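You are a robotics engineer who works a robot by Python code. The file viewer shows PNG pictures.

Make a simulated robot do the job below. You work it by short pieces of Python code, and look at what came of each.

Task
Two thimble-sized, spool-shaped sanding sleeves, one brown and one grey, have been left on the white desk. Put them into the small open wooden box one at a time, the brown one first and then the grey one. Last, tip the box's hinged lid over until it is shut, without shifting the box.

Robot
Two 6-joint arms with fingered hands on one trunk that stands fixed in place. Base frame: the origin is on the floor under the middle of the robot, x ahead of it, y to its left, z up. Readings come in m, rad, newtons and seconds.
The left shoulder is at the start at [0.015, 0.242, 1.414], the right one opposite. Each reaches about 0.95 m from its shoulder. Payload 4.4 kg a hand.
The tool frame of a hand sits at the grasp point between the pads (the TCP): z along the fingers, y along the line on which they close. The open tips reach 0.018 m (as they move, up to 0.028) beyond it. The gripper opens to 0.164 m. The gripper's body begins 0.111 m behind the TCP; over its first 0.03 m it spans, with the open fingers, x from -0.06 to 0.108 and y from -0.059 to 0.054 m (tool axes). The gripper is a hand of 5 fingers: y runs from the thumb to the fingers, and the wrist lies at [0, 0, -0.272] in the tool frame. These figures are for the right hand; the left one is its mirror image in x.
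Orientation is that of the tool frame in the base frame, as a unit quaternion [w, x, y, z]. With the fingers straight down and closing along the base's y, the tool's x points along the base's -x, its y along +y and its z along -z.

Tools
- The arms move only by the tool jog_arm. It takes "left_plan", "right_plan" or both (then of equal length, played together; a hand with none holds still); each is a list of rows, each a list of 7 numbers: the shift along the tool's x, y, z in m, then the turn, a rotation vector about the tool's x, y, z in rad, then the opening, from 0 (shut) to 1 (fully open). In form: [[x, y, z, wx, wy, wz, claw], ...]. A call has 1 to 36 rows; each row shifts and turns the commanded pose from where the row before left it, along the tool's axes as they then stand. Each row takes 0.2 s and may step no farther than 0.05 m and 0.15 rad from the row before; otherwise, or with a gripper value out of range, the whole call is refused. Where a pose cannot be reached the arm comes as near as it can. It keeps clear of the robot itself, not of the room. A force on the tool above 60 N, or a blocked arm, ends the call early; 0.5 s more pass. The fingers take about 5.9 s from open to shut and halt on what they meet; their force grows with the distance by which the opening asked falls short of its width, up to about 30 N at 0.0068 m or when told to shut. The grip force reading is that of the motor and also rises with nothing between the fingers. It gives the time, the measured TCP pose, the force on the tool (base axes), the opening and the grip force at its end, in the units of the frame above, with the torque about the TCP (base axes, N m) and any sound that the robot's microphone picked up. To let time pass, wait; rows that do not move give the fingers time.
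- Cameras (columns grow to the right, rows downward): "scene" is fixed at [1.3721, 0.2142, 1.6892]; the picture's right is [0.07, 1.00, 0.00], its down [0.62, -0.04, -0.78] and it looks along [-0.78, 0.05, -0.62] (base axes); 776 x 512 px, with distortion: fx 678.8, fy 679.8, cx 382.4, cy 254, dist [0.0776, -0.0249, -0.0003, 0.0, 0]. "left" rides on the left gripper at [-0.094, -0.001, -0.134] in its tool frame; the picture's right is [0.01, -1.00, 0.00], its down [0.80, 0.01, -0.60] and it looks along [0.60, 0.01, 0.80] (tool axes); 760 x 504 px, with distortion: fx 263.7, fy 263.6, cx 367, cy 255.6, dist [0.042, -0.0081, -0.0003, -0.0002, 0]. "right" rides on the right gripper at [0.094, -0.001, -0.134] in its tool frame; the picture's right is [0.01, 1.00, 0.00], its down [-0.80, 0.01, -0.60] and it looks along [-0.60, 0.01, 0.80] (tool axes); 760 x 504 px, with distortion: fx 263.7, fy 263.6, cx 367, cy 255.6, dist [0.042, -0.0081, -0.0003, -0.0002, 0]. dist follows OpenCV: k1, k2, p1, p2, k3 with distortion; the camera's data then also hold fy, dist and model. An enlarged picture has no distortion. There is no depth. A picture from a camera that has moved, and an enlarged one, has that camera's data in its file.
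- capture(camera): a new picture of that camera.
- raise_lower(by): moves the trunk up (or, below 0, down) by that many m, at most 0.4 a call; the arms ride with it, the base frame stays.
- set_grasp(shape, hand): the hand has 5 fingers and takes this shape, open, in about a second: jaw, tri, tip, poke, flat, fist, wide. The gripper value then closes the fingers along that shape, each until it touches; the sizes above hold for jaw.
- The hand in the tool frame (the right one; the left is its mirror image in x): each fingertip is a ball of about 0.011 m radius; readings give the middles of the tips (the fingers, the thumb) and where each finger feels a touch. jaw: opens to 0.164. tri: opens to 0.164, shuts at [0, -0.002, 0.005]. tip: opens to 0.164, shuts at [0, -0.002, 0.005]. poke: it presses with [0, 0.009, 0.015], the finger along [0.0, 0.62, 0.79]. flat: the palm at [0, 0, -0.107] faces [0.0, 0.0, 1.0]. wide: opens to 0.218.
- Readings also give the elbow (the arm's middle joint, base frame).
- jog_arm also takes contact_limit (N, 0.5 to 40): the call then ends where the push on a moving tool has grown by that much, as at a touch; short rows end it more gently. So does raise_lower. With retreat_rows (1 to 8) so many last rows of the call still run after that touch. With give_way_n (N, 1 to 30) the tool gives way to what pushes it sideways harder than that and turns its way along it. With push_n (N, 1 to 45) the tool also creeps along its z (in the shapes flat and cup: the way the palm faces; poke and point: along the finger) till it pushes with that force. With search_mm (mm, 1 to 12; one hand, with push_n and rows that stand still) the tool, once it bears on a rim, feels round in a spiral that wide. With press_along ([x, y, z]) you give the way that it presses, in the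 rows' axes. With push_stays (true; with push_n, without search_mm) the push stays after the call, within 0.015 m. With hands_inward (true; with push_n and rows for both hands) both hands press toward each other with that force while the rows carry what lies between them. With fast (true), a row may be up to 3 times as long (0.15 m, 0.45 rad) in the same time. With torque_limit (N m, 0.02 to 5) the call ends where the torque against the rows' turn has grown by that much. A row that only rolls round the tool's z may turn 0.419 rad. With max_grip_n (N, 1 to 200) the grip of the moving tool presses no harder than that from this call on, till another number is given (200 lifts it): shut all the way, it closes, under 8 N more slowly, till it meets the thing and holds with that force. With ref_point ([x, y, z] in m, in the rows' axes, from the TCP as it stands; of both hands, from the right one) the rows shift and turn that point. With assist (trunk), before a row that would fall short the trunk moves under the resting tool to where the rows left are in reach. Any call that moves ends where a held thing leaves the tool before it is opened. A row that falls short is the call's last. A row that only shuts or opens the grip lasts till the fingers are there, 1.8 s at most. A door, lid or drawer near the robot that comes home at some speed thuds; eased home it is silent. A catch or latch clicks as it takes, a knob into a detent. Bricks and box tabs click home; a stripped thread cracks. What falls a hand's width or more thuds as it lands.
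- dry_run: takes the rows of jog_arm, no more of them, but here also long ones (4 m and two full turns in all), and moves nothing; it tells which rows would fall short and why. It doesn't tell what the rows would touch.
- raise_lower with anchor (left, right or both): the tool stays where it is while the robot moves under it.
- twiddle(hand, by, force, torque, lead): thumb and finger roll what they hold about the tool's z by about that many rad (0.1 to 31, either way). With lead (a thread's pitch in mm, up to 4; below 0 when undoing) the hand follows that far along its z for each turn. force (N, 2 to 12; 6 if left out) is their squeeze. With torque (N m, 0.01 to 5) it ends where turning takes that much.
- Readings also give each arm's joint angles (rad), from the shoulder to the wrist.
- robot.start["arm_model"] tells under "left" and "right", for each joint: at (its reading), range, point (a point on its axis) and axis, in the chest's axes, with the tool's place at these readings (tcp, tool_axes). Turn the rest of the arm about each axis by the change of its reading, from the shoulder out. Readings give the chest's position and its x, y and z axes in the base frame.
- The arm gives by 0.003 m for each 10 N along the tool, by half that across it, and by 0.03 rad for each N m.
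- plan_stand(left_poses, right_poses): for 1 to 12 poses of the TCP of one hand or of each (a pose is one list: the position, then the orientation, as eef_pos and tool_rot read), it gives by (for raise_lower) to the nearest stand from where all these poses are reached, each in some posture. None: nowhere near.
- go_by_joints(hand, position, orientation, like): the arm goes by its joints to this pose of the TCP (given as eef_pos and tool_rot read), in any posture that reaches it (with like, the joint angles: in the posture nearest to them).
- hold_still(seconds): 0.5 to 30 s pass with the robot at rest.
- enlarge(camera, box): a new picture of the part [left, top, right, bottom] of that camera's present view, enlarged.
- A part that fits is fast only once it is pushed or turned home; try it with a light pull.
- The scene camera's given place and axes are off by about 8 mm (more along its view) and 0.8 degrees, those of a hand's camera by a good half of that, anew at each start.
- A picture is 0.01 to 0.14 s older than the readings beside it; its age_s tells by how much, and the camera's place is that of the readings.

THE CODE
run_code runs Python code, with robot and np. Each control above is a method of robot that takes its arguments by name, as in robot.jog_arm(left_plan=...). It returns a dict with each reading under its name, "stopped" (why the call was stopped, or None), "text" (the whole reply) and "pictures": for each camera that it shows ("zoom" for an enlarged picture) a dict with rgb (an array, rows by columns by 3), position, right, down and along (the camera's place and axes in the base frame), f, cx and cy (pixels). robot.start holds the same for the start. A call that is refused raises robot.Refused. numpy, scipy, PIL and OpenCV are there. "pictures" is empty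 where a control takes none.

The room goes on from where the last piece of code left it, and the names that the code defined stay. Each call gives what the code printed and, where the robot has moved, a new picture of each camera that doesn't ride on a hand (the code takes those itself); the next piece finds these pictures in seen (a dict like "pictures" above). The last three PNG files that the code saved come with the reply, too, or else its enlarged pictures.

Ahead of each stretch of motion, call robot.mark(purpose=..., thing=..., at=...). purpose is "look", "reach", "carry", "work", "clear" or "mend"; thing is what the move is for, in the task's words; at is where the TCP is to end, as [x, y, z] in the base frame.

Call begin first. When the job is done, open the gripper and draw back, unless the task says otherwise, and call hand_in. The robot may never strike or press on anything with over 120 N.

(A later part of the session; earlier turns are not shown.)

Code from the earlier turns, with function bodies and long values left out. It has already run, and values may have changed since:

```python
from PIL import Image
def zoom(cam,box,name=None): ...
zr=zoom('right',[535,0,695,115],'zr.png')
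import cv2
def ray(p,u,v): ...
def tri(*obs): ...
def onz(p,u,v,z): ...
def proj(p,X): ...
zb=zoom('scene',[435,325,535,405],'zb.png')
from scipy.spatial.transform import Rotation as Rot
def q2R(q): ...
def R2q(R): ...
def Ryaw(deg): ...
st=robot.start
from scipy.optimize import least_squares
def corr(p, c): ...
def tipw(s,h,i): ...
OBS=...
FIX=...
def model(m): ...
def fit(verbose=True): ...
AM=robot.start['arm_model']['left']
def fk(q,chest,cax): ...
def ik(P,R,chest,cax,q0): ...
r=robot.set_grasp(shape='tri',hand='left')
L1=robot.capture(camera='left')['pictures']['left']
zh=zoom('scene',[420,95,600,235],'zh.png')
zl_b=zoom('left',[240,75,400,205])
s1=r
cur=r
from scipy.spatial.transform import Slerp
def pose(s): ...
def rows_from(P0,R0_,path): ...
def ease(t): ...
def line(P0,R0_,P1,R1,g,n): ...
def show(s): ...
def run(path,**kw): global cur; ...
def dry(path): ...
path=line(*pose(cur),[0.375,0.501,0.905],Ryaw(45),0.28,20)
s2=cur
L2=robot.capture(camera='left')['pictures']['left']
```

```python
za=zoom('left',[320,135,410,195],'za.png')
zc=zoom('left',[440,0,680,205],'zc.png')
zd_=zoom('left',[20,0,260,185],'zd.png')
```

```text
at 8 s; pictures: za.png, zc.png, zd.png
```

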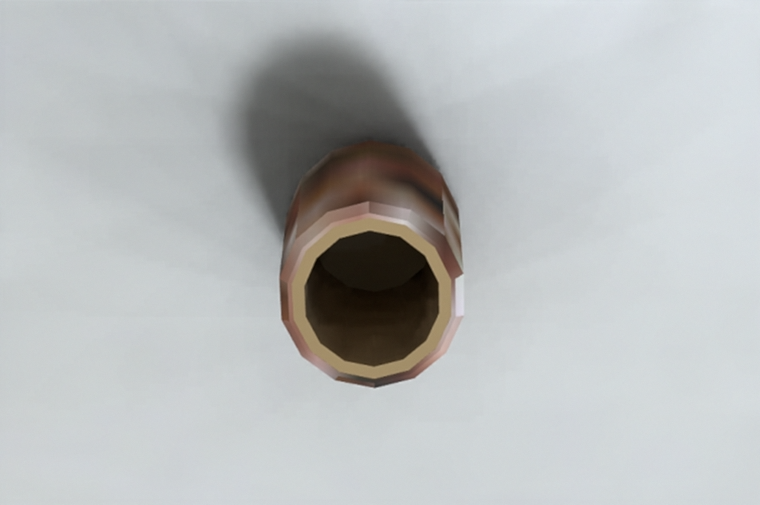

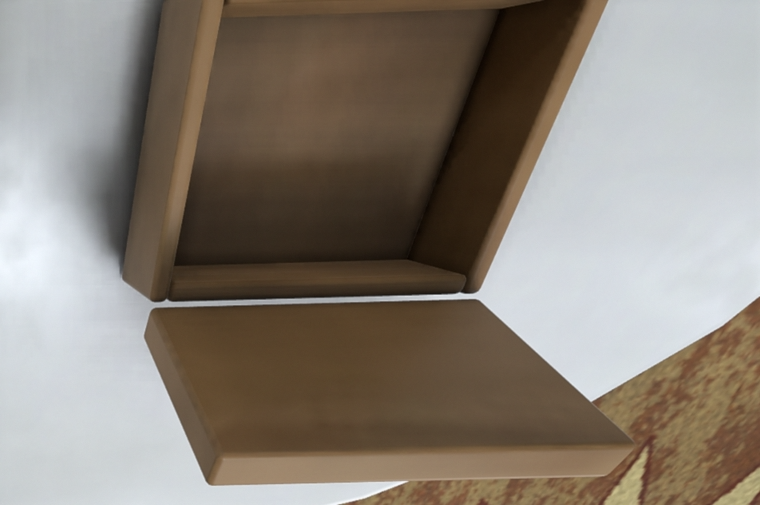

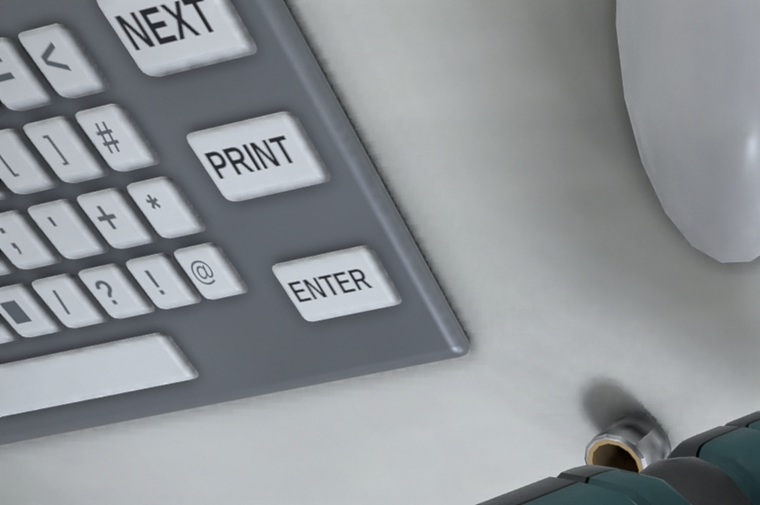

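```python
OBS+=[('brown','l',zl_b,487,98,2),('grey','l',zl_b,223,430,2),('brown','l',za,372,299,4),('grey','l',zd_,614,461,3),
('k1','l',zd_,329,286,3),('k2','l',zd_,248,158,3),('k4','l',zd_,153,202,2),
('bfb','l',zc,119,279,3),('bft','l',zc,151,302,3),('bnt','l',zc,479,293,3),('hfi','l',zc,149,308,3),('hfo','l',zc,143,337,3),('hni','l',zc,481,299,3),
('lfi','l',zc,216,453,3),('lfo','l',zc,208,486,3),('lni','l',zc,637,442,3),('lno','l',zc,609,476,3)]
M,C=fit()
P=model(M)
for z,w in((za,183),(zl_b,81)):
    q=corr(z,C['l']);print('dia',w/q['f']*((P['brown']-[0,0,.002]-q['position'])@q['along']))
zf=zoom('left',[230,135,490,330])
im=zf['rgb'].copy();q=corr(zf,C['l'])
for i in range(5):
    X=tipw(s2,'left',i);uv=proj(q,X);cv2.circle(im,(int(uv[0]),int(uv[1])),int(0.011*q['f']/((X-q['position'])@q['along'])),(255,0,0),1)
Image.fromarray(im).save('a.png')
zg=zoom('scene',[455,205,565,285])
im=zg['rgb'].copy();q=corr(zg,C['s'])
for i in range(5):
    X=tipw(s2,'left',i);uv=proj(q,X);cv2.circle(im,(int(uv[0]),int(uv[1])),int(0.011*q['f']/((X-q['position'])@q['along'])),(255,0,0),1)
Image.fromarray(im).save('b.png')
```

```text
{'s': array([-0.0023, -0.0003, -0.0096,  0.0148, -0.0047, -0.0042]), 'l': array([ 0.003 , -0.0001,  0.0014,  0.0011, -0.0085,  0.0045]), 'r': array([ 0.0006,  0.0003,  0.0002, -0.0011,  0.0085,  0.0003])}
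zd=0.7538(0.0028) bx=0.3761(0.0008) by=0.5028(0.0007) gx=0.2841(0.0009) gy=0.5948(0.0010) hs=0.0262(0.0011) cx=0.5307(0.0010) cy=0.4608(0.0010) yaw=0.7863(0.0049) L=0.1084(0.0007) W=0.0797(0.0009) H=0.0399(0.0012) ang=1.8312(0.0081) hn=-0.0415(0.0006) hz=0.0398(0.0012) T=0.0104(0.0005) LL=0.0786(0.0009) k1x=0.2688(0.0015) k1y=0.6897(0.0014) k2x=0.2892(0.0015) k2y=0.7169(0.0015) k3x=0.3076(0.0014) k3y=0.7401(0.0016) k4x=0.2549(0.0019) k4y=0.7368(0.0018) kz=0.7674(0.0032) k4z=0.7660(0.0036)
[('fnt', 's', [-0.3, 1.5]), ('grey', 'l', [-0.4, 1.3]), ('k2', 'l', [1.1, -0.4]), ('hni', 'l', [-1.1, -0.2])]
[-0.5  0.1 -0.3 -0.6 -0.6  0.6 -0.3 -0.1 -0.4 -0.1 -0.8  1.5 -0.5 -0.4
  1.  -0.   0.3  0.2 -1.4  0.7  0.2  0.1  0.  -0.2  1.4  0. ]
dia 0.021352192882032085
dia 0.02203973956692922
at 8 s; pictures: a.png, b.png
```

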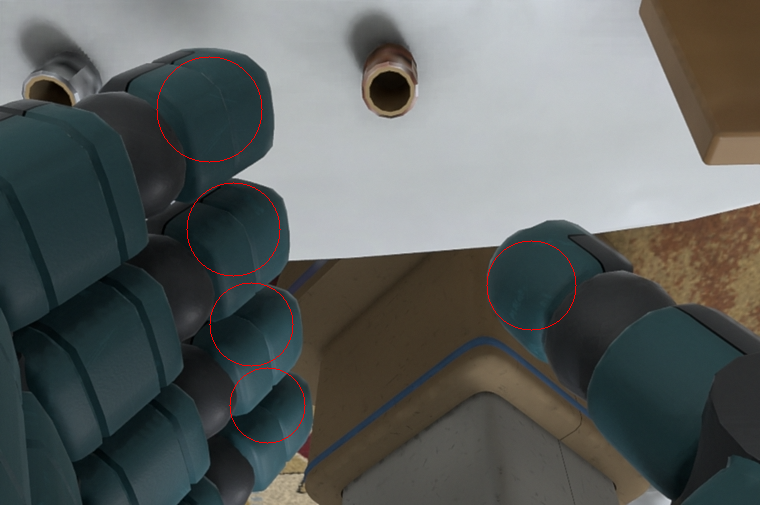

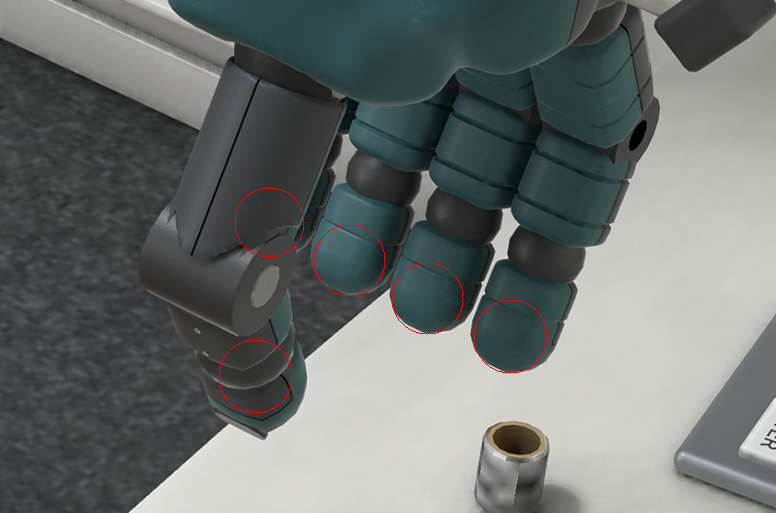

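```python
def on_toolx(p,s,u,v,x):
    o,d=ray(corr(p,C['l']),u,v);P0,R=pose(s);o=R.T@(o-P0);d=R.T@d
    return o+d*(x-o[0])/d[0]
P0,R=pose(s2)
X,e=tri((corr(L2,C['l']),532,294),(corr(zg,C['s']),264,286));print('thumb disc',R.T@(X-P0),e)
X,e=tri((corr(L2,C['l']),143,211),(corr(zg,C['s']),638,135));print('finger disc',R.T@(X-P0),e)
for nm,uv,x in(('disc c',(532,294),-.017),('disc out',(578,308),-.017),('disc in',(486,290),-.017),('th dip',(447,262),0),('th tip',(428,243),0),('th base out',(583,440),0),('th base in',(450,425),0),
 ('f disc',(143,211),-.056),('f disc out',(93,222),-.056),('f dip',(262,195),-.043),('f base',(115,400),-.043)):
    print(nm,on_toolx(L2,s2,*uv,x))
for nm,uv,x in(('disc c',(542,299),-.017),('disc out',(591,312),-.017),('f disc',(101,219),-.056)):
    print('open',nm,on_toolx(L1,s1,*uv,x))
nb=np.array([np.cos(M['yaw']),np.sin(M['yaw']),0]);ub=np.array([-nb[1],nb[0],0]);cb=np.array([M['cx'],M['cy'],0]);Z=np.array([0,0,1.])
def tobox(X): X=np.array(X)-cb;return np.array([X@nb,X@ub,X[...,2]]).T
def frombox(n,u,z): return cb+n*nb+u*ub+z*Z
for k in('brown','grey','lfi','lfo','hfi','hfo'):print(k,tobox(P[k]))
zt=M['zd']+M['H']
print('inner far back top',tobox(onz(corr(zc,C['l']),171,286,zt)),'inner near back top',tobox(onz(corr(zc,C['l']),467,277,zt)),'inner front far',tobox(onz(corr(zc,C['l']),225,17,zt)))
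X,e=tri((corr(zb,C['s']),404,141),(corr(zr,C['r']),455,50));print(tobox(X),e)
for zz in(.756,.758,.76,.762):print(zz,tobox(onz(corr(zc,C['l']),411,259,zz)),tobox(onz(corr(zb,C['s']),404,141,zz)))
for nm,uv in dict(kb=(176,130),kb2=(0,162),kb3=(113,0),m=(275,100),m2=(230,20),m3=(309,30)).items():print(nm,onz(corr(L2,C['l']),*uv,.76),tobox(onz(corr(L2,C['l']),*uv,.76)))
```

```text
thumb disc [-0.0179 -0.0689 -0.0584] [0.0001 0.0001]
finger disc [-0.0568  0.0635 -0.0588] [0.0005 0.0005]
disc c [-0.017  -0.0698 -0.0573]
disc out [-0.017  -0.0826 -0.0646]
disc in [-0.017  -0.0529 -0.0549]
th dip [ 0.     -0.0495 -0.0149]
th tip [ 0.     -0.0423  0.0046]
th base out [ 0.     -0.0686 -0.1009]
th base in [ 0.     -0.0305 -0.0974]
f disc [-0.056   0.0642 -0.0581]
f disc out [-0.056   0.0737 -0.0648]
f dip [-0.043   0.0442 -0.0169]
f base [-0.043   0.0414 -0.1089]
open disc c [-0.017  -0.0699 -0.0583]
open disc out [-0.017  -0.0837 -0.0648]
open f disc [-0.056   0.0753 -0.0611]
brown [-0.0795  0.1391  0.7799]
grey [-0.0794  0.2692  0.7799]
lfi [-0.0617  0.0542  0.8695]
lfo [-0.0717  0.0542  0.8668]
hfi [-0.0415  0.0542  0.7936]
hfo [-0.0515  0.0542  0.7909]
inner far back top [-0.035   0.0485  0.7937] inner near back top [-0.0349 -0.0476  0.7937] inner front far [0.0307 0.0477 0.7937]
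[-0.0292  0.0389  0.7702] [0.0006 0.0006]
0.756 [-0.0351 -0.0519  0.756 ] [-0.0361  0.0506  0.756 ]
0.758 [-0.0348 -0.0506  0.758 ] [-0.0351  0.0489  0.758 ]
0.76 [-0.0345 -0.0493  0.76  ] [-0.0341  0.0471  0.76  ]
0.762 [-0.0342 -0.048   0.762 ] [-0.0332  0.0453  0.762 ]
kb [0.275  0.6529 0.76  ] [-0.0447  0.3167  0.76  ]
kb2 [0.124  0.7646 0.76  ] [-0.0723  0.5024  0.76  ]
kb3 [0.3338 0.7178 0.76  ] [0.0428 0.3209 0.76  ]
m [0.3618 0.5992 0.76  ] [-0.0213  0.2174  0.76  ]
m2 [0.3838 0.6516 0.76  ] [0.0313 0.2388 0.76  ]
m3 [0.4215 0.6048 0.76  ] [0.0248 0.179  0.76  ]
at 8 s; pictures: none, as the robot has not moved
```

```python
def seg(a,ra,b,rb,n=5): return [np.r_[np.array(a)*(1-t)+np.array(b)*t,ra*(1-t)+rb*t] for t in np.linspace(0,1,n)]
def hand(w):
    fy=w/2+.011;ty=-w/2-.0135;S=[]
    py=0.0635+(w-.046)*.1
    for x in(-.043,-.0142,.0142,.043):
        S+=seg([x,.041,-.109],.015,[x,py,-.058],.0145)+seg([x,py,-.058],.0145,[x,fy+.012,-.015],.013)+seg([x,fy+.012,-.015],.013,[x,fy,.0063],.0115,3)
    S+=seg([0,-.05,-.1],.019,[0,-.069,-.058],.021)+seg([0,-.069,-.058],.019,[0,ty-.016,-.015],.014)+seg([0,ty-.016,-.015],.014,[0,ty-.002,.003],.0145,3)
    for x in np.linspace(-.044,.044,5):
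        for y in np.linspace(-.039,.039,5):
            for z in(-.118,-.15):S.append([x,y,z,.021])
    S+=[[-.094,0,-.134,.02],[-.075,0,-.134,.012]]
    return np.array(S)
def sdbox(X,c,h,R=np.eye(3)):
    q=np.abs((X-c)@R)-h;return np.linalg.norm(np.maximum(q,0),axis=-1)+np.minimum(q.max(-1),0)
zd=M['zd'];H=M['H']
def boxparts(ang=M['ang']):
    B=[(np.array([s*.0375,0,zd+H/2]),np.array([.0027,.0542,H/2])) for s in(-1,1)]+[(np.array([0,s*.0515,zd+H/2]),np.array([.04,.0027,H/2])) for s in(-1,1)]
    B+=[(np.array([0,0,zd]),np.array([.04,.0542,.005])),(np.array([0,0,zd-.1]),np.array([2,2,.1]))]
    d=np.array([np.cos(ang),0,np.sin(ang)]);o=np.array([-np.sin(ang),0,np.cos(ang)])
    B.append((np.array([M['hn'],0,zd+M['hz']])+d*.0397+o*.0052,np.array([.0397,.0542,.0052]),np.array([d,[0,1,0],o]).T))
    return B
BP=boxparts()
def clear(Pw,R,S,B=BP):
    X=tobox(Pw+S[:,:3]@R.T);return np.array([(sdbox(X,*b)-S[:,3]).min() for b in B])
def sleeve_pts(zb_):
    return np.array([[.0108*np.cos(a),.001+.0108*np.sin(a),z,0] for a in np.linspace(0,2*np.pi,16,endpoint=False) for z in np.linspace(zb_,zb_-.026,4)])
def Rypr(y,p,r): return Ryaw(y)@Rot.from_euler('xy',[p,r],degrees=True).as_matrix()
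from scipy.optimize import differential_evolution
HS=np.r_[hand(.016),hand(.028)];SP=sleeve_pts(.0235)
import time
for tmax in(1,12,20,28,40):
    def cost(x):
        R=Rypr(*x[3:]);Pw=frombox(*x[:3])
        c=min(clear(Pw,R,HS).min(),np.delete(clear(Pw,R,SP),[4,5]).min()-.002)
        tilt=np.degrees(np.arccos(-R[2,2]))
        return (Pw+SP[:,:3]@R.T)[:,2].mean()-.013-.7588+10*max(0,.004-c)+.01*max(0,tilt-tmax)
    t=time.time();s=differential_evolution(cost,[(-.03,.03),(-.04,.04),(.78,.83),(-60,150),(-tmax,tmax),(-tmax,tmax)],seed=1,maxiter=120,popsize=12,tol=1e-3,polish=False)
    print(tmax,s.x,round(s.fun,4),round(time.time()-t))
```

```text
1 [ 0.0014 -0.0108  0.8126 14.2351 -0.8562 -0.5059] 0.0303 3
12 [  0.0037   0.0005   0.8086  21.689  -11.8596   1.8204] 0.0267 3
20 [  0.0047   0.0091   0.8057  25.9112 -19.7365   2.9608] 0.0244 3
28 [  0.005    0.0186   0.8045  26.091  -25.0396   3.4872] 0.0236 3
40 [  0.0047   0.0183   0.8044  25.9735 -24.674    3.4918] 0.0235 3
at 8 s; pictures: none, as the robot has not moved
```

```python
Rg=Rypr(18,-6,0)
GP=np.array([0,.0026,.005]) # grip point in the tool frame
Tb=np.array([M['bx'],M['by'],zd+.0185])-Rg@GP
print(Tb,clear(Tb,Rg,hand(.046)))
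path=line(*pose(cur),Tb+[0,0,.035],Rg,0.28,10)
print(min(clear(p,R,hand(.046))[-1] for p,R,g in path))
dry(path)
assert min(clear(p,R,hand(.046))[-1] for p,R,g in path)>.008
robot.mark(purpose='reach',thing='brown sanding sleeve',at=Tb.tolist())
run(path);s3=cur
L3=robot.capture(camera='left')['pictures']['left'];Image.fromarray(L3['rgb']).save('l3.png')
uv=proj(corr(L3,C['l']),P['brown']);print(uv)
z3=zoom('left',[int(uv[0])-60,int(uv[1])-40,int(uv[0])+60,int(uv[1])+40],'z3.png');print(proj(corr(z3,C['l']),P['brown']))
z3s=zoom('scene',[440,240,560,330],'z3s.png')
```

```text
[0.3771 0.4999 0.777 ] [0.0585 0.1004 0.1233 0.0587 0.0619 0.0017 0.0051]
0.021689246462987467
every row is in reach
left fingertips at the last pose, as now bent (base frame): [[0.409, 0.547, 0.81], [0.381, 0.538, 0.81], [0.354, 0.529, 0.81], [0.327, 0.52, 0.81], [0.39, 0.466, 0.805]]
{'stopped': None, 'time_s': 10.1, 'left_eef_pos': [0.3768, 0.5006, 0.8107], 'left_tool_rot': [-0.009, -0.159, 0.986, 0.052], 'left_wrist_force': [0.2, 0.9, -0.2], 'left_ft_torque': [0.05, 0.02, -0.02], 'left_gripper_width': 0.046, 'left_grasp_force': 0.1, 'left_shape': 'tri', 'left_fingertips': [[-0.0429, 0.0342, 0.0057], [-0.014, 0.034, 0.0062], [0.0138, 0.0338, 0.0059], [0.0427, 0.0337, 0.0058], [0.0003, -0.0361, 0.0024]], 'left_joint angles': [0.009, 0.777, 0.0, 1.754, -2.457, 1.744, -1.134]}
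["left joints allow a turn about the tool's z of: [1.745, -4.014]"]
[367.5543 223.5385]
[383.407  254.7667]
at 10 s; pictures: scene, l3.png, z3.png, z3s.png
```

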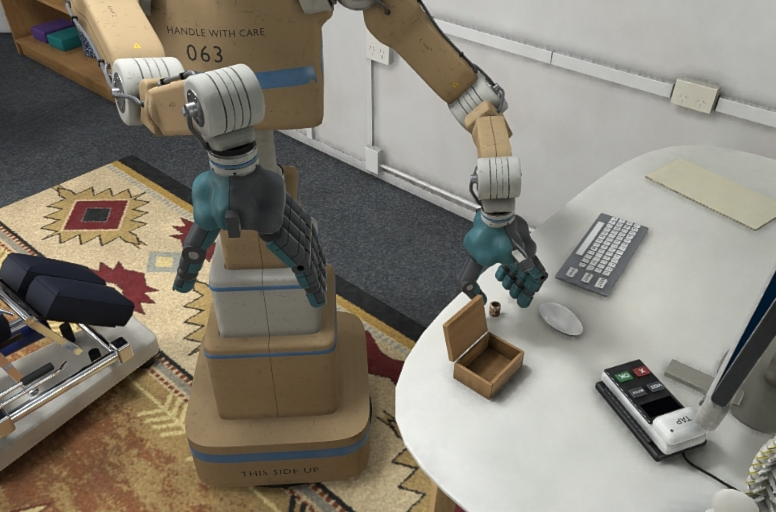

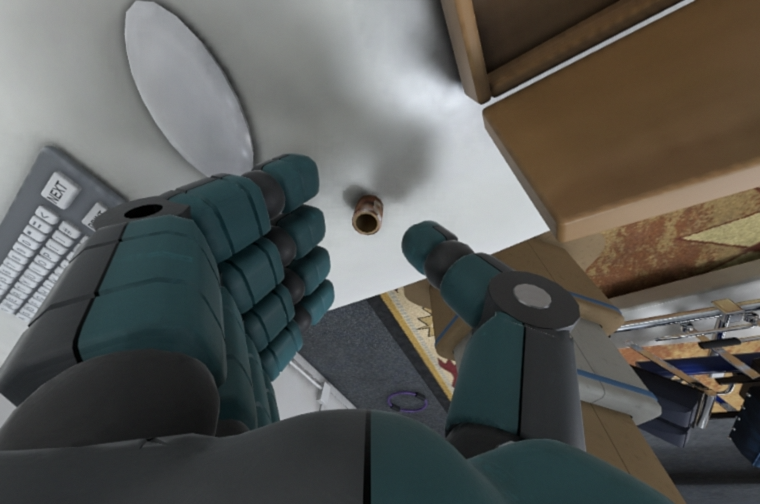

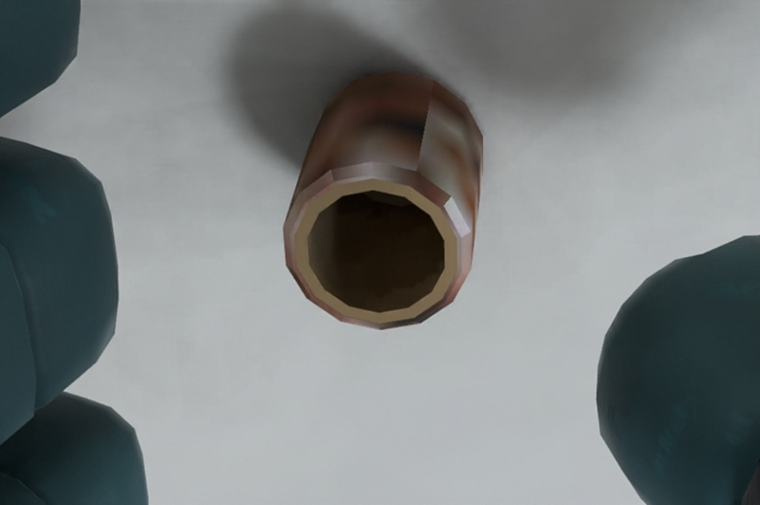

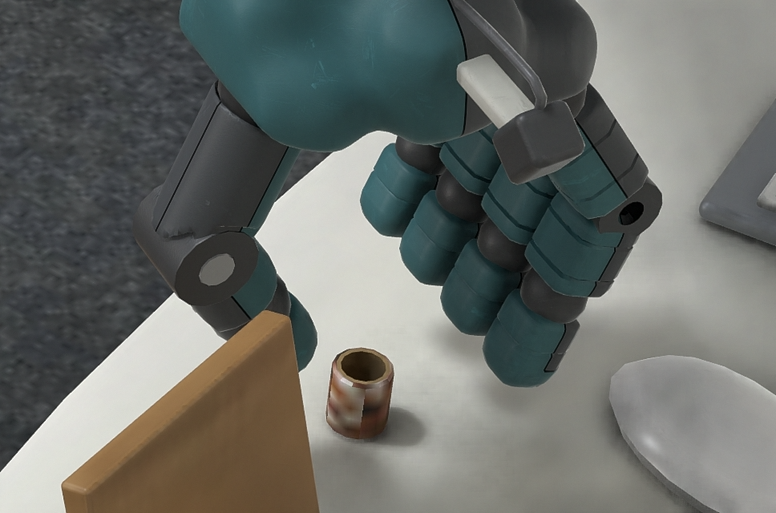

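```python
OBS+=[('brown','l',z3,377,251,4),('lfi','l',L3,558,224,1.5),('lfo','l',L3,560,244,1.5),('hfi','l',L3,481,109,1.5),('bft','l',L3,481,105,1.5),('k3','l',L3,59,191,1)]
FIX+=[('s',zg,tipw(s2,'left',0),511,336,5),('s',zg,tipw(s2,'left',1),428,298,5),('s',zg,tipw(s2,'left',2),347,260,5),('s',z3s,tipw(s3,'left',0),520,353,5)]
M,C=fit();P=model(M);zd=M['zd'];H=M['H']
nb=np.array([np.cos(M['yaw']),np.sin(M['yaw']),0]);ub=np.array([-nb[1],nb[0],0]);cb=np.array([M['cx'],M['cy'],0]);BP[:]=boxparts(M['ang'])
Tb=np.array([M['bx'],M['by'],zd+.0185])-Rg@GP
S=hand(.046);X=tobox(Tb+S[:,:3]@Rg.T);d=sdbox(X,*BP[-1])-S[:,3]
print(Tb,[(S[i],d[i].round(4)) for i in np.argsort(d)[:4]])
def overlay(z,s,w,name,cam='s'):
    im=z['rgb'].copy();q=corr(z,C[cam]);P0,R=pose(s)
    for a in hand(w):
        X=P0+R@a[:3];uv=proj(q,X);cv2.circle(im,(int(uv[0]),int(uv[1])),int(a[3]*q['f']/((X-q['position'])@q['along'])),(255,0,0),1)
    Image.fromarray(im).save(name)
overlay(zoom('scene',[425,190,575,330]),s3,.046,'a.png')
```

```text
{'s': array([-0.0027,  0.0001, -0.0126,  0.0147, -0.0046, -0.0054]), 'l': array([ 0.0044, -0.0003,  0.0004,  0.0011, -0.011 ,  0.0018]), 'r': array([ 0.0004,  0.0007,  0.0007, -0.002 ,  0.0091,  0.0003])}
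zd=0.7537(0.0015) bx=0.3767(0.0006) by=0.5029(0.0005) gx=0.2843(0.0008) gy=0.5950(0.0007) hs=0.0261(0.0011) cx=0.5317(0.0008) cy=0.4610(0.0009) yaw=0.7877(0.0046) L=0.1086(0.0006) W=0.0797(0.0009) H=0.0399(0.0011) ang=1.8331(0.0073) hn=-0.0415(0.0006) hz=0.0399(0.0011) T=0.0103(0.0004) LL=0.0788(0.0009) k1x=0.2689(0.0013) k1y=0.6904(0.0009) k2x=0.2893(0.0013) k2y=0.7177(0.0010) k3x=0.3078(0.0013) k3y=0.7410(0.0011) k4x=0.2548(0.0018) k4y=0.7376(0.0014) kz=0.7673(0.0015) k4z=0.7662(0.0023)
[('fnt', 's', [-0.2, 1.5]), ('grey', 'l', [-0.4, 1.1]), ('k2', 'l', [1.4, -0.5]), ('hni', 'l', [-1.0, -0.3]), ('lfo', 'l', [-1.3, -0.2]), ('lfi', 'l', [1.1, -0.4])]
[-0.6  0.2 -0.2 -0.6 -0.3  0.4  0.1 -0.4 -0.3 -0.1 -0.3 -0.1  0.3 -0.
 -0.8  0.7 -0.5  0.  -1.   1.5 -0.5 -0.5  1.5 -0.1  0.1  0.2 -1.8  0.3
  0.1  0.2  0.1 -0.3  1.5  0. ]
[0.3777 0.4999 0.7769] [(array([-0.044, -0.039, -0.118,  0.021]), np.float64(0.0053)), (array([-0.022, -0.039, -0.118,  0.021]), np.float64(0.0163)), (array([-0.044 , -0.0195, -0.118 ,  0.021 ]), np.float64(0.02)), (array([ 0.    , -0.0548, -0.0895,  0.0195]), np.float64(0.0269))]
at 10 s; pictures: a.png
```

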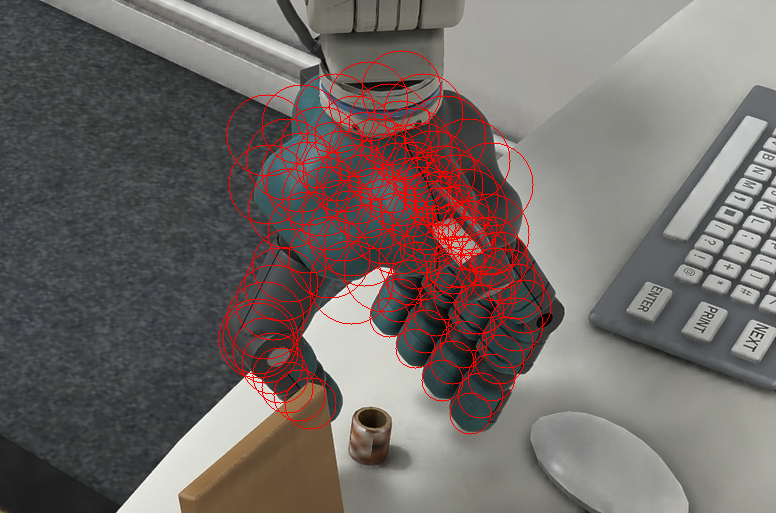

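```python
path=line(*pose(cur),Tb,Rg,0.22,6)
run(path,contact_limit=5);s4=cur
P0,R=pose(cur);print('sleeve grip point in tool',R.T@(np.array([M['bx'],M['by'],zd+.0185])-P0))
z4=zoom('left',[270,170,470,320],'z4.png');print(proj(corr(z4,C['l']),P['brown']))
z4s=zoom('scene',[440,255,560,345],'z4s.png')
```

```text
{'stopped': None, 'time_s': 12.0, 'left_eef_pos': [0.3797, 0.4998, 0.7786], 'left_tool_rot': [-0.009, -0.16, 0.986, 0.052], 'left_wrist_force': [0.3, 0.0, -0.7], 'left_ft_torque': [0.02, -0.01, 0.0], 'left_gripper_width': 0.0353, 'left_grasp_force': 0.1, 'left_shape': 'tri', 'left_fingertips': [[-0.0434, 0.029, 0.0064], [-0.0146, 0.0293, 0.0067], [0.0139, 0.0282, 0.0062], [0.0427, 0.0292, 0.0064], [-0.0003, -0.0319, 0.0023]], 'left_joint angles': [0.012, 0.709, 0.0, 1.677, -2.534, 1.689, -1.189]}
["left joints allow a turn about the tool's z of: [1.745, -4.189]"]
sleeve grip point in tool [0.0018 0.0031 0.0068]
[337.5578 273.09  ]
at 12 s; pictures: scene, z4.png, z4s.png
```

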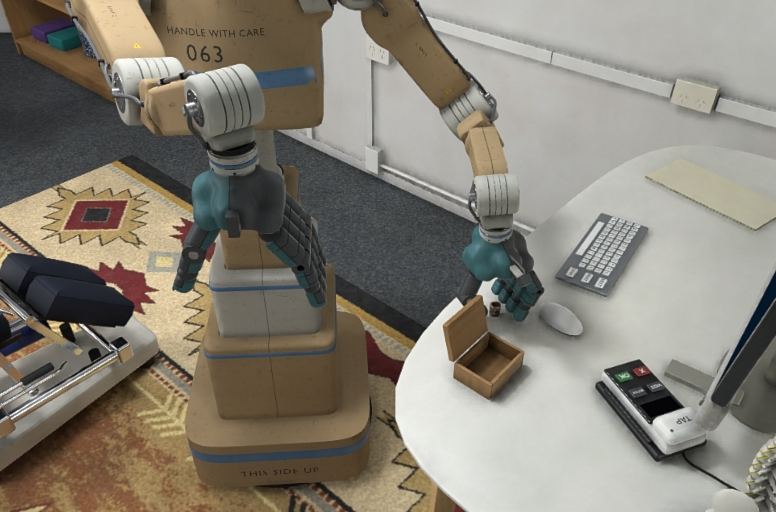

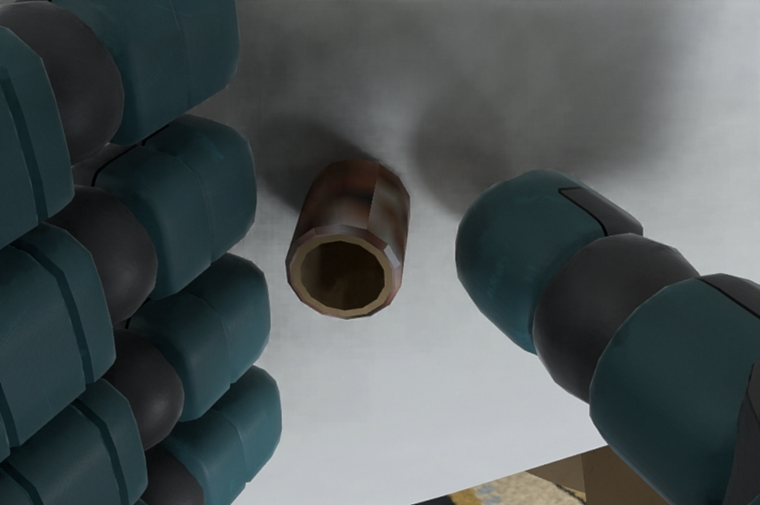

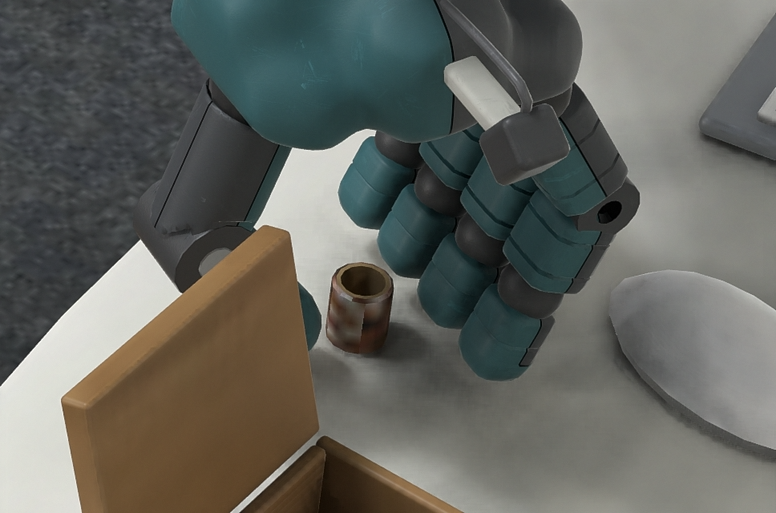

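```python
cur=robot.jog_arm(left_plan=[[0.0015,0,0.0018,0,0,0,0.19],[0,0,0,0,0,0,0.0]],max_grip_n=8);show(cur);s5=cur
P0,R=pose(cur);print('sleeve grip point in tool',R.T@(np.array([M['bx'],M['by'],zd+.0185])-P0))
z5=zoom('left',[270,170,470,320],'z4.png');print(proj(corr(z5,C['l']),P['brown']))
z5s=zoom('scene',[440,255,560,345],'z4s.png')
```

```text
{'stopped': None, 'time_s': 14.6, 'left_eef_pos': [0.3782, 0.4999, 0.7771], 'left_tool_rot': [-0.008, -0.16, 0.986, 0.052], 'left_wrist_force': [0.2, -0.3, 1.2], 'left_ft_torque': [0.01, 0.02, 0.0], 'left_gripper_width': 0.0116, 'left_grasp_force': 8.1, 'left_shape': 'tri', 'left_fingertips': [[-0.0431, 0.0123, 0.0061], [-0.0136, 0.012, 0.0053], [0.0145, 0.0138, 0.0056], [0.0428, 0.012, 0.0056], [0.0, -0.0251, 0.0025]], 'left_touch': [None, None, [0.009, 0.0048, 0.0059], None, [0.0013, -0.0121, 0.0049]], 'left_joint angles': [0.009, 0.709, 0.0, 1.677, -2.534, 1.688, -1.189]}
["left joints allow a turn about the tool's z of: [1.745, -4.189]"]
sleeve grip point in tool [0.0005 0.0027 0.0053]
[336.9757 270.9587]
at 15 s; pictures: scene, z4.png, z4s.png
```

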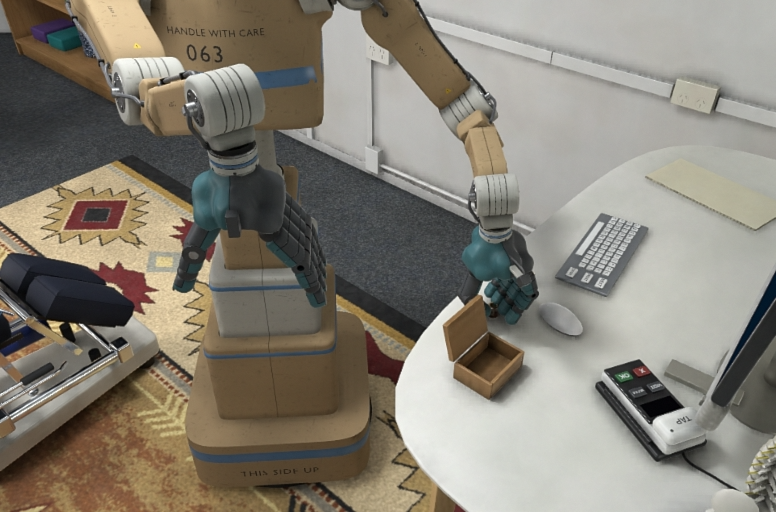

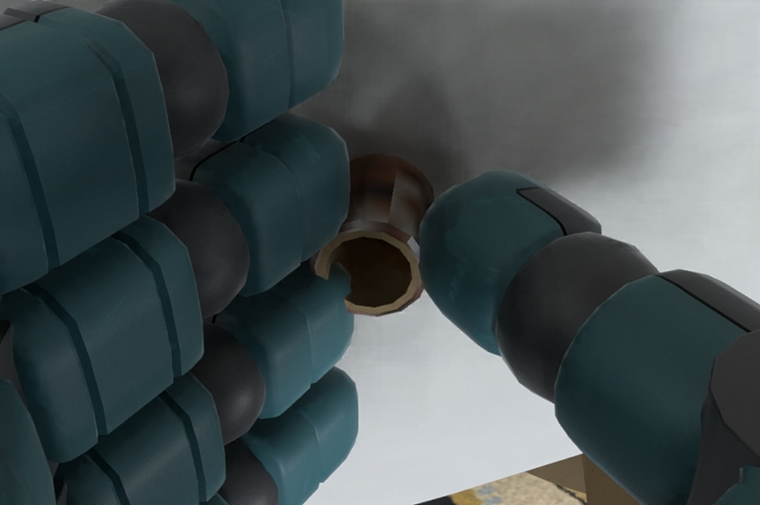

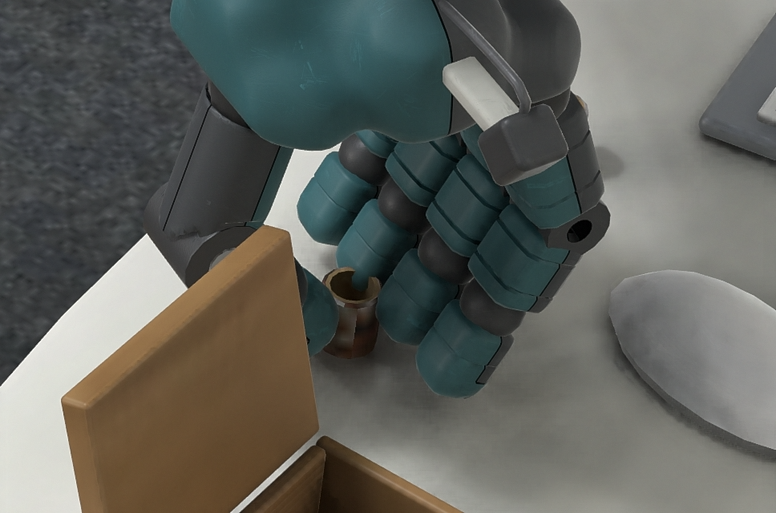

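```python
SP=np.array([[.001+.0108*np.cos(a),-.002+.0108*np.sin(a)-.105*(z-.005),z,0] for a in np.linspace(0,2*np.pi,16,endpoint=False) for z in np.linspace(.0238,-.0025,4)])
HS=np.r_[hand(.012),hand(.03)]
for yaw,pit in((18,-6),(22,-6),(22,-12),(24,-15)):
  for n in(.006,.010,.014):
    for u,z in((-.012,.812),(.022,.812)):
        R=Rypr(yaw,pit,0);print(yaw,pit,n,u,'hand',clear(frombox(n,u,z),R,HS)[[0,1,2,3,6]],'sleeve',clear(frombox(n,u,z),R,SP)[:5])
```

```text
18 -6 0.006 -0.012 hand [0.006  0.004  0.0014 0.0116 0.0088] sleeve [0.0285 0.0196 0.0252 0.0509 0.0281]
18 -6 0.006 0.022 hand [0.0063 0.004  0.0276 0.0028 0.0091] sleeve [0.0285 0.0196 0.0592 0.0169 0.0281]
18 -6 0.01 -0.012 hand [0.0087 0.0031 0.0014 0.0116 0.0127] sleeve [0.0325 0.0156 0.0252 0.0509 0.0281]
18 -6 0.01 0.022 hand [0.0089 0.0031 0.0276 0.0028 0.0129] sleeve [0.0325 0.0156 0.0592 0.0169 0.0281]
18 -6 0.014 -0.012 hand [0.0117 0.0025 0.0014 0.0116 0.0166] sleeve [0.0365 0.0116 0.0252 0.0509 0.0281]
18 -6 0.014 0.022 hand [0.0119 0.0025 0.0276 0.0028 0.0167] sleeve [0.0365 0.0116 0.0592 0.0169 0.0281]
22 -6 0.006 -0.012 hand [0.0047 0.0043 0.0009 0.0131 0.0065] sleeve [0.0285 0.0195 0.0251 0.051  0.0281]
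22 -6 0.006 0.022 hand [0.0047 0.0043 0.0266 0.0025 0.0065] sleeve [0.0285 0.0195 0.0591 0.017  0.0281]
22 -6 0.01 -0.012 hand [0.007  0.0033 0.0009 0.0131 0.0104] sleeve [0.0325 0.0155 0.0251 0.051  0.0281]
22 -6 0.01 0.022 hand [0.007  0.0033 0.0266 0.0025 0.0104] sleeve [0.0325 0.0155 0.0591 0.017  0.0281]
22 -6 0.014 -0.012 hand [0.0099 0.0025 0.0009 0.0131 0.0142] sleeve [0.0365 0.0115 0.0251 0.051  0.0281]
22 -6 0.014 0.022 hand [0.0099 0.0025 0.0266 0.0025 0.0143] sleeve [0.0365 0.0115 0.0591 0.017  0.0281]
22 -12 0.006 -0.012 hand [ 0.0064  0.0066 -0.001   0.0147  0.0071] sleeve [0.0293 0.0185 0.0267 0.0488 0.027 ]
22 -12 0.006 0.022 hand [0.0064 0.0066 0.0227 0.0044 0.0072] sleeve [0.0293 0.0185 0.0607 0.0148 0.027 ]
22 -12 0.01 -0.012 hand [ 0.0086  0.005  -0.001   0.0147  0.011 ] sleeve [0.0332 0.0145 0.0267 0.0488 0.027 ]
22 -12 0.01 0.022 hand [0.0086 0.005  0.0227 0.0044 0.011 ] sleeve [0.0332 0.0145 0.0607 0.0148 0.027 ]
22 -12 0.014 -0.012 hand [ 0.0112  0.0044 -0.001   0.0147  0.0149] sleeve [0.0372 0.0105 0.0267 0.0488 0.027 ]
22 -12 0.014 0.022 hand [0.0113 0.0044 0.0227 0.0044 0.0149] sleeve [0.0372 0.0105 0.0607 0.0148 0.027 ]
24 -15 0.006 -0.012 hand [ 0.0068  0.0076 -0.0019  0.0164  0.0063] sleeve [0.0295 0.0181 0.0276 0.0478 0.0265]
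24 -15 0.006 0.022 hand [0.0068 0.0076 0.0205 0.0053 0.0063] sleeve [0.0295 0.0181 0.061  0.0138 0.0265]
24 -15 0.01 -0.012 hand [ 0.0087  0.006  -0.0019  0.0164  0.0102] sleeve [0.0335 0.0141 0.0276 0.0478 0.0265]
24 -15 0.01 0.022 hand [0.0087 0.006  0.0205 0.0053 0.0102] sleeve [0.0335 0.0141 0.061  0.0138 0.0265]
24 -15 0.014 -0.012 hand [ 0.0111  0.0053 -0.0019  0.0164  0.014 ] sleeve [0.0375 0.0101 0.0276 0.0478 0.0265]
24 -15 0.014 0.022 hand [0.0111 0.0053 0.0205 0.0053 0.0141] sleeve [0.0375 0.0101 0.061  0.0138 0.0265]
at 15 s; pictures: none, as the robot has not moved
```

```python
from scipy.special import comb
def bez(pts,R0_,R1,g,n,r0=0,r1=1):
    pts=np.array(pts);k=len(pts)-1;T=np.linspace(0,1,400)
    B=sum(comb(k,i)*(T**i*(1-T)**(k-i))[:,None]*pts[i] for i in range(k+1))
    s=np.r_[0,np.cumsum(np.linalg.norm(np.diff(B,axis=0),axis=1))];s/=s[-1]
    sl=Slerp([0,1],Rot.from_matrix([R0_,R1]));out=[]
    for i in range(1,n+1):
        e=ease(i/n);out.append((np.array([np.interp(e,s,B[:,j]) for j in range(3)]),sl(np.clip((e-r0)/(r1-r0),0,1)).as_matrix(),g(e) if callable(g) else g))
    return out
Rp=Rypr(18,-7,0)
Tp1=frombox(.009,-.009,.8125)
P0,R=pose(cur)
path=bez([P0,P0+[0,0,.09],frombox(.02,.16,.87),frombox(.025,.05,.885),frombox(.012,-.009,.875),Tp1+[0,0,.016]],R,Rp,0.0,20)
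for p,Rn,g in path: print(tobox(p),clear(p,Rn,HS)[[0,1,2,3,6]].min().round(4),clear(p,Rn,SP)[[0,1,2,3,6]].min().round(4))
dry(path)
assert min(clear(p,Rn,HS)[[0,1,2,3,6]].min() for p,Rn,g in path[2:])>.01
robot.mark(purpose='carry',thing='brown sanding sleeve',at=Tp1.tolist())
run(path);s6=cur;print(tobox(pose(cur)[0]))
L6=robot.capture(camera='left')['pictures']['left'];Image.fromarray(L6['rgb']).save('l.png')
z6=zoom('left',[270,170,470,320],'z4.png')
z6s=zoom('scene',[425,280,575,405],'z4s.png')
```

```text
[-0.0807  0.1362  0.7791] 0.0068 0.0767
[-0.0804  0.1363  0.7848] 0.0115 0.0761
[-0.0792  0.1365  0.7937] 0.0194 0.0751
[-0.0763  0.1369  0.8051] 0.0204 0.0739
[-0.0704  0.1373  0.8182] 0.0149 0.0725
[-0.0611  0.1368  0.8317] 0.0102 0.0711
[-0.0484  0.1343  0.8442] 0.009 0.0686
[-0.0337  0.1282  0.8548] 0.0083 0.0643
[-0.0188  0.1174  0.863 ] 0.0127 0.0596
[-0.0061  0.1023  0.8684] 0.0214 0.0554
[0.0033 0.0844 0.8714] 0.0311 0.0528
[0.0095 0.0654 0.8721] 0.0369 0.0524
[0.0128 0.0464 0.8708] 0.0388 0.0527
[0.014  0.0288 0.8675] 0.0321 0.0514
[0.0135 0.0134 0.8618] 0.0291 0.0461
[0.0121 0.0016 0.8539] 0.0257 0.039
[ 0.0106 -0.0054  0.8445] 0.0218 0.0311
[ 0.0096 -0.0083  0.8361] 0.0187 0.0247
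[ 0.0091 -0.009   0.8305] 0.0168 0.0211
[ 0.009  -0.009   0.8285] 0.0161 0.02
every row is in reach
left fingertips at the last pose, as now bent (base frame): [[0.581, 0.485, 0.824], [0.553, 0.476, 0.824], [0.526, 0.468, 0.824], [0.499, 0.459, 0.824], [0.551, 0.436, 0.822]]
Traceback (most recent call last):
  File "code19", line 17, in <module>
    assert min(clear(p,Rn,HS)[[0,1,2,3,6]].min() for p,Rn,g in path[2:])>.01
           ^^^^^^^^^^^^^^^^^^^^^^^^^^^^^^^^^^^^^^^^^^^^^^^^^^^^^^^^^^^^^^^^^
AssertionError
at 15 s; pictures: scene
```

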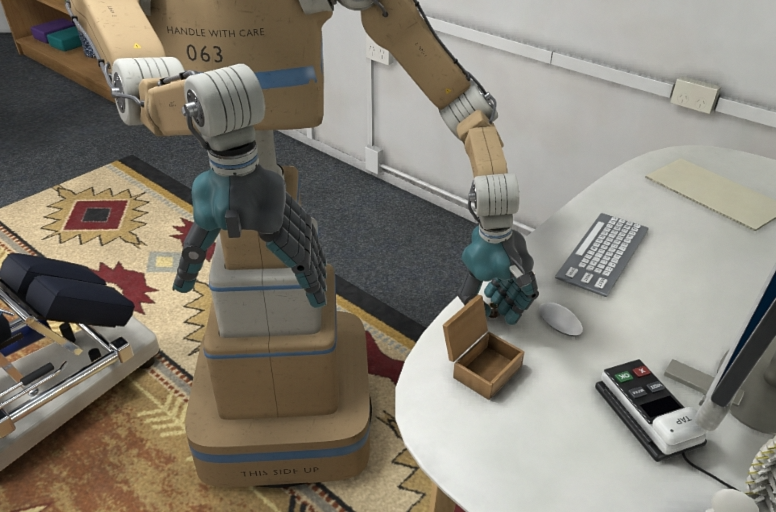

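```python
path=bez([P0,P0+[0,0,.10]+.012*ub,frombox(.005,.19,.88),frombox(.025,.05,.885),frombox(.012,-.009,.875),Tp1+[0,0,.016]],R,Rp,0.0,20)
cl=[clear(p,Rn,HS)[[0,1,2,3,6]].min().round(4) for p,Rn,g in path];print(np.array(cl))
dry(path)
assert min(cl[2:])>.014
robot.mark(purpose='carry',thing='brown sanding sleeve',at=Tp1.tolist())
run(path);s6=cur;print(tobox(pose(cur)[0]))
L6=robot.capture(camera='left')['pictures']['left'];Image.fromarray(L6['rgb']).save('l.png')
z6=zoom('left',[270,170,470,320],'z4.png')
z6s=zoom('scene',[425,280,575,405],'z4s.png')
```

```text
[0.007  0.0124 0.0212 0.0234 0.0202 0.0197 0.0229 0.0231 0.0222 0.0238
 0.0304 0.0356 0.038  0.0319 0.0286 0.0258 0.0221 0.0188 0.0168 0.0161]
every row is in reach
left fingertips at the last pose, as now bent (base frame): [[0.581, 0.485, 0.824], [0.553, 0.476, 0.824], [0.526, 0.468, 0.824], [0.499, 0.459, 0.824], [0.551, 0.436, 0.822]]
{'stopped': None, 'time_s': 18.9, 'left_eef_pos': [0.5433, 0.4603, 0.8273], 'left_tool_rot': [-0.011, -0.155, 0.986, 0.061], 'left_wrist_force': [0.3, 0.0, -0.2], 'left_ft_torque': [0.0, 0.0, 0.02], 'left_gripper_width': 0.0116, 'left_grasp_force': 7.8, 'left_shape': 'tri', 'left_fingertips': [[-0.0431, 0.0123, 0.0061], [-0.0136, 0.012, 0.0053], [0.0145, 0.0138, 0.0056], [0.0428, 0.012, 0.0056], [0.0, -0.0251, 0.0025]], 'left_touch': [None, None, [0.0085, 0.0053, 0.0061], None, [0.0011, -0.0132, 0.0045]], 'left_joint angles': [0.497, 0.532, 0.0, 1.257, -2.754, 1.794, -1.299]}
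["left joints allow a turn about the tool's z of: [1.571, -4.189]"]
[ 0.0077 -0.0087  0.8273]
at 19 s; pictures: scene, l.png, z4.png, z4s.png
```

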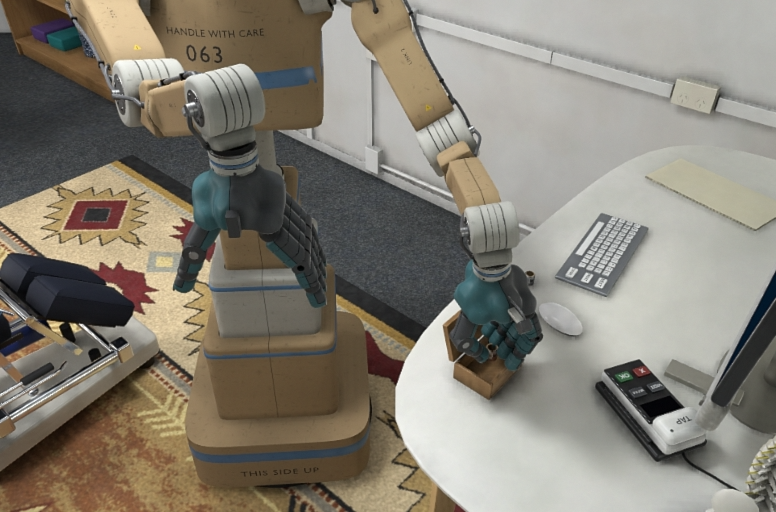

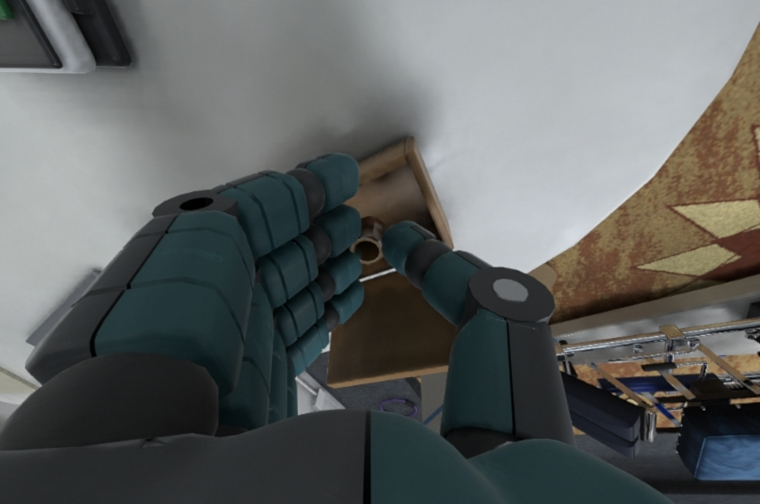

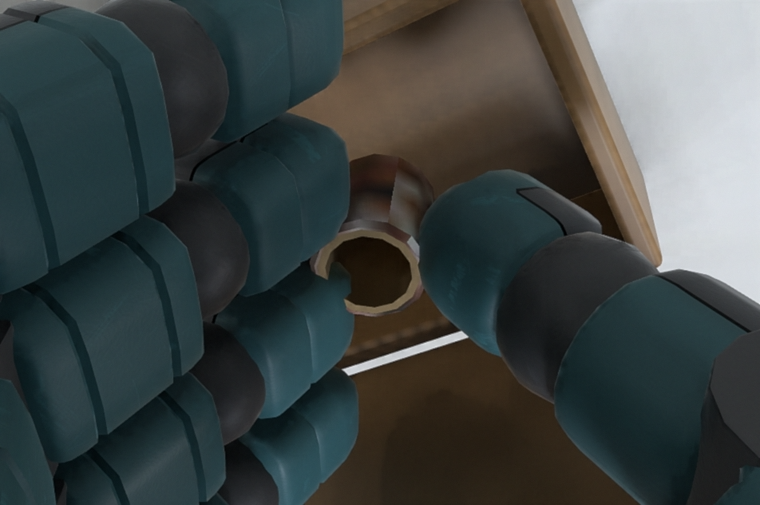

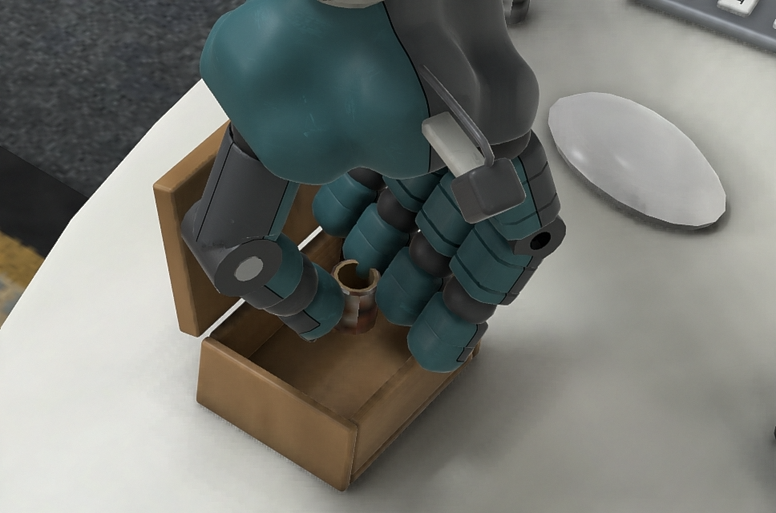

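```python
q=corr(L6,C['l']);print({k:proj(q,P[k]).round(1) for k in('fnt','bnt','lfo','lfi')})
assert np.linalg.norm(proj(q,P['bnt'])-[454,250])<6
path=line(*pose(cur),frombox(.009,-.008,.8115),Rp,0.0,4)
run(path,contact_limit=2.5);print(tobox(pose(cur)[0]),clear(*pose(cur),HS))
z6=zoom('left',[270,130,500,330],'z4.png')
z6s=zoom('scene',[425,280,575,405],'z4s.png')
```

```text
{'fnt': array([409.5, 149.9]), 'bnt': array([451.8, 250. ]), 'lfo': array([331.3, 388.2]), 'lfi': array([322.9, 384.8])}
{'stopped': None, 'time_s': 20.1, 'left_eef_pos': [0.5434, 0.4602, 0.811], 'left_tool_rot': [-0.007, -0.154, 0.986, 0.061], 'left_wrist_force': [0.2, -0.8, -0.6], 'left_ft_torque': [0.02, 0.02, 0.0], 'left_gripper_width': 0.0116, 'left_grasp_force': 8.0, 'left_shape': 'tri', 'left_fingertips': [[-0.0431, 0.0123, 0.0061], [-0.0136, 0.012, 0.0053], [0.0145, 0.0138, 0.0056], [0.0428, 0.012, 0.0056], [0.0, -0.0251, 0.0025]], 'left_touch': [None, None, [0.0092, 0.0045, 0.0064], None, [0.0007, -0.0128, 0.0047]], 'left_joint angles': [0.487, 0.522, 0.0, 1.223, -2.765, 1.747, -1.307]}
["left joints allow a turn about the tool's z of: [1.571, -4.189]"]
[ 0.0077 -0.0088  0.811 ] [0.0066 0.0032 0.0027 0.0086 0.0311 0.0361 0.0104]
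at 20 s; pictures: scene, z4.png, z4s.png
```

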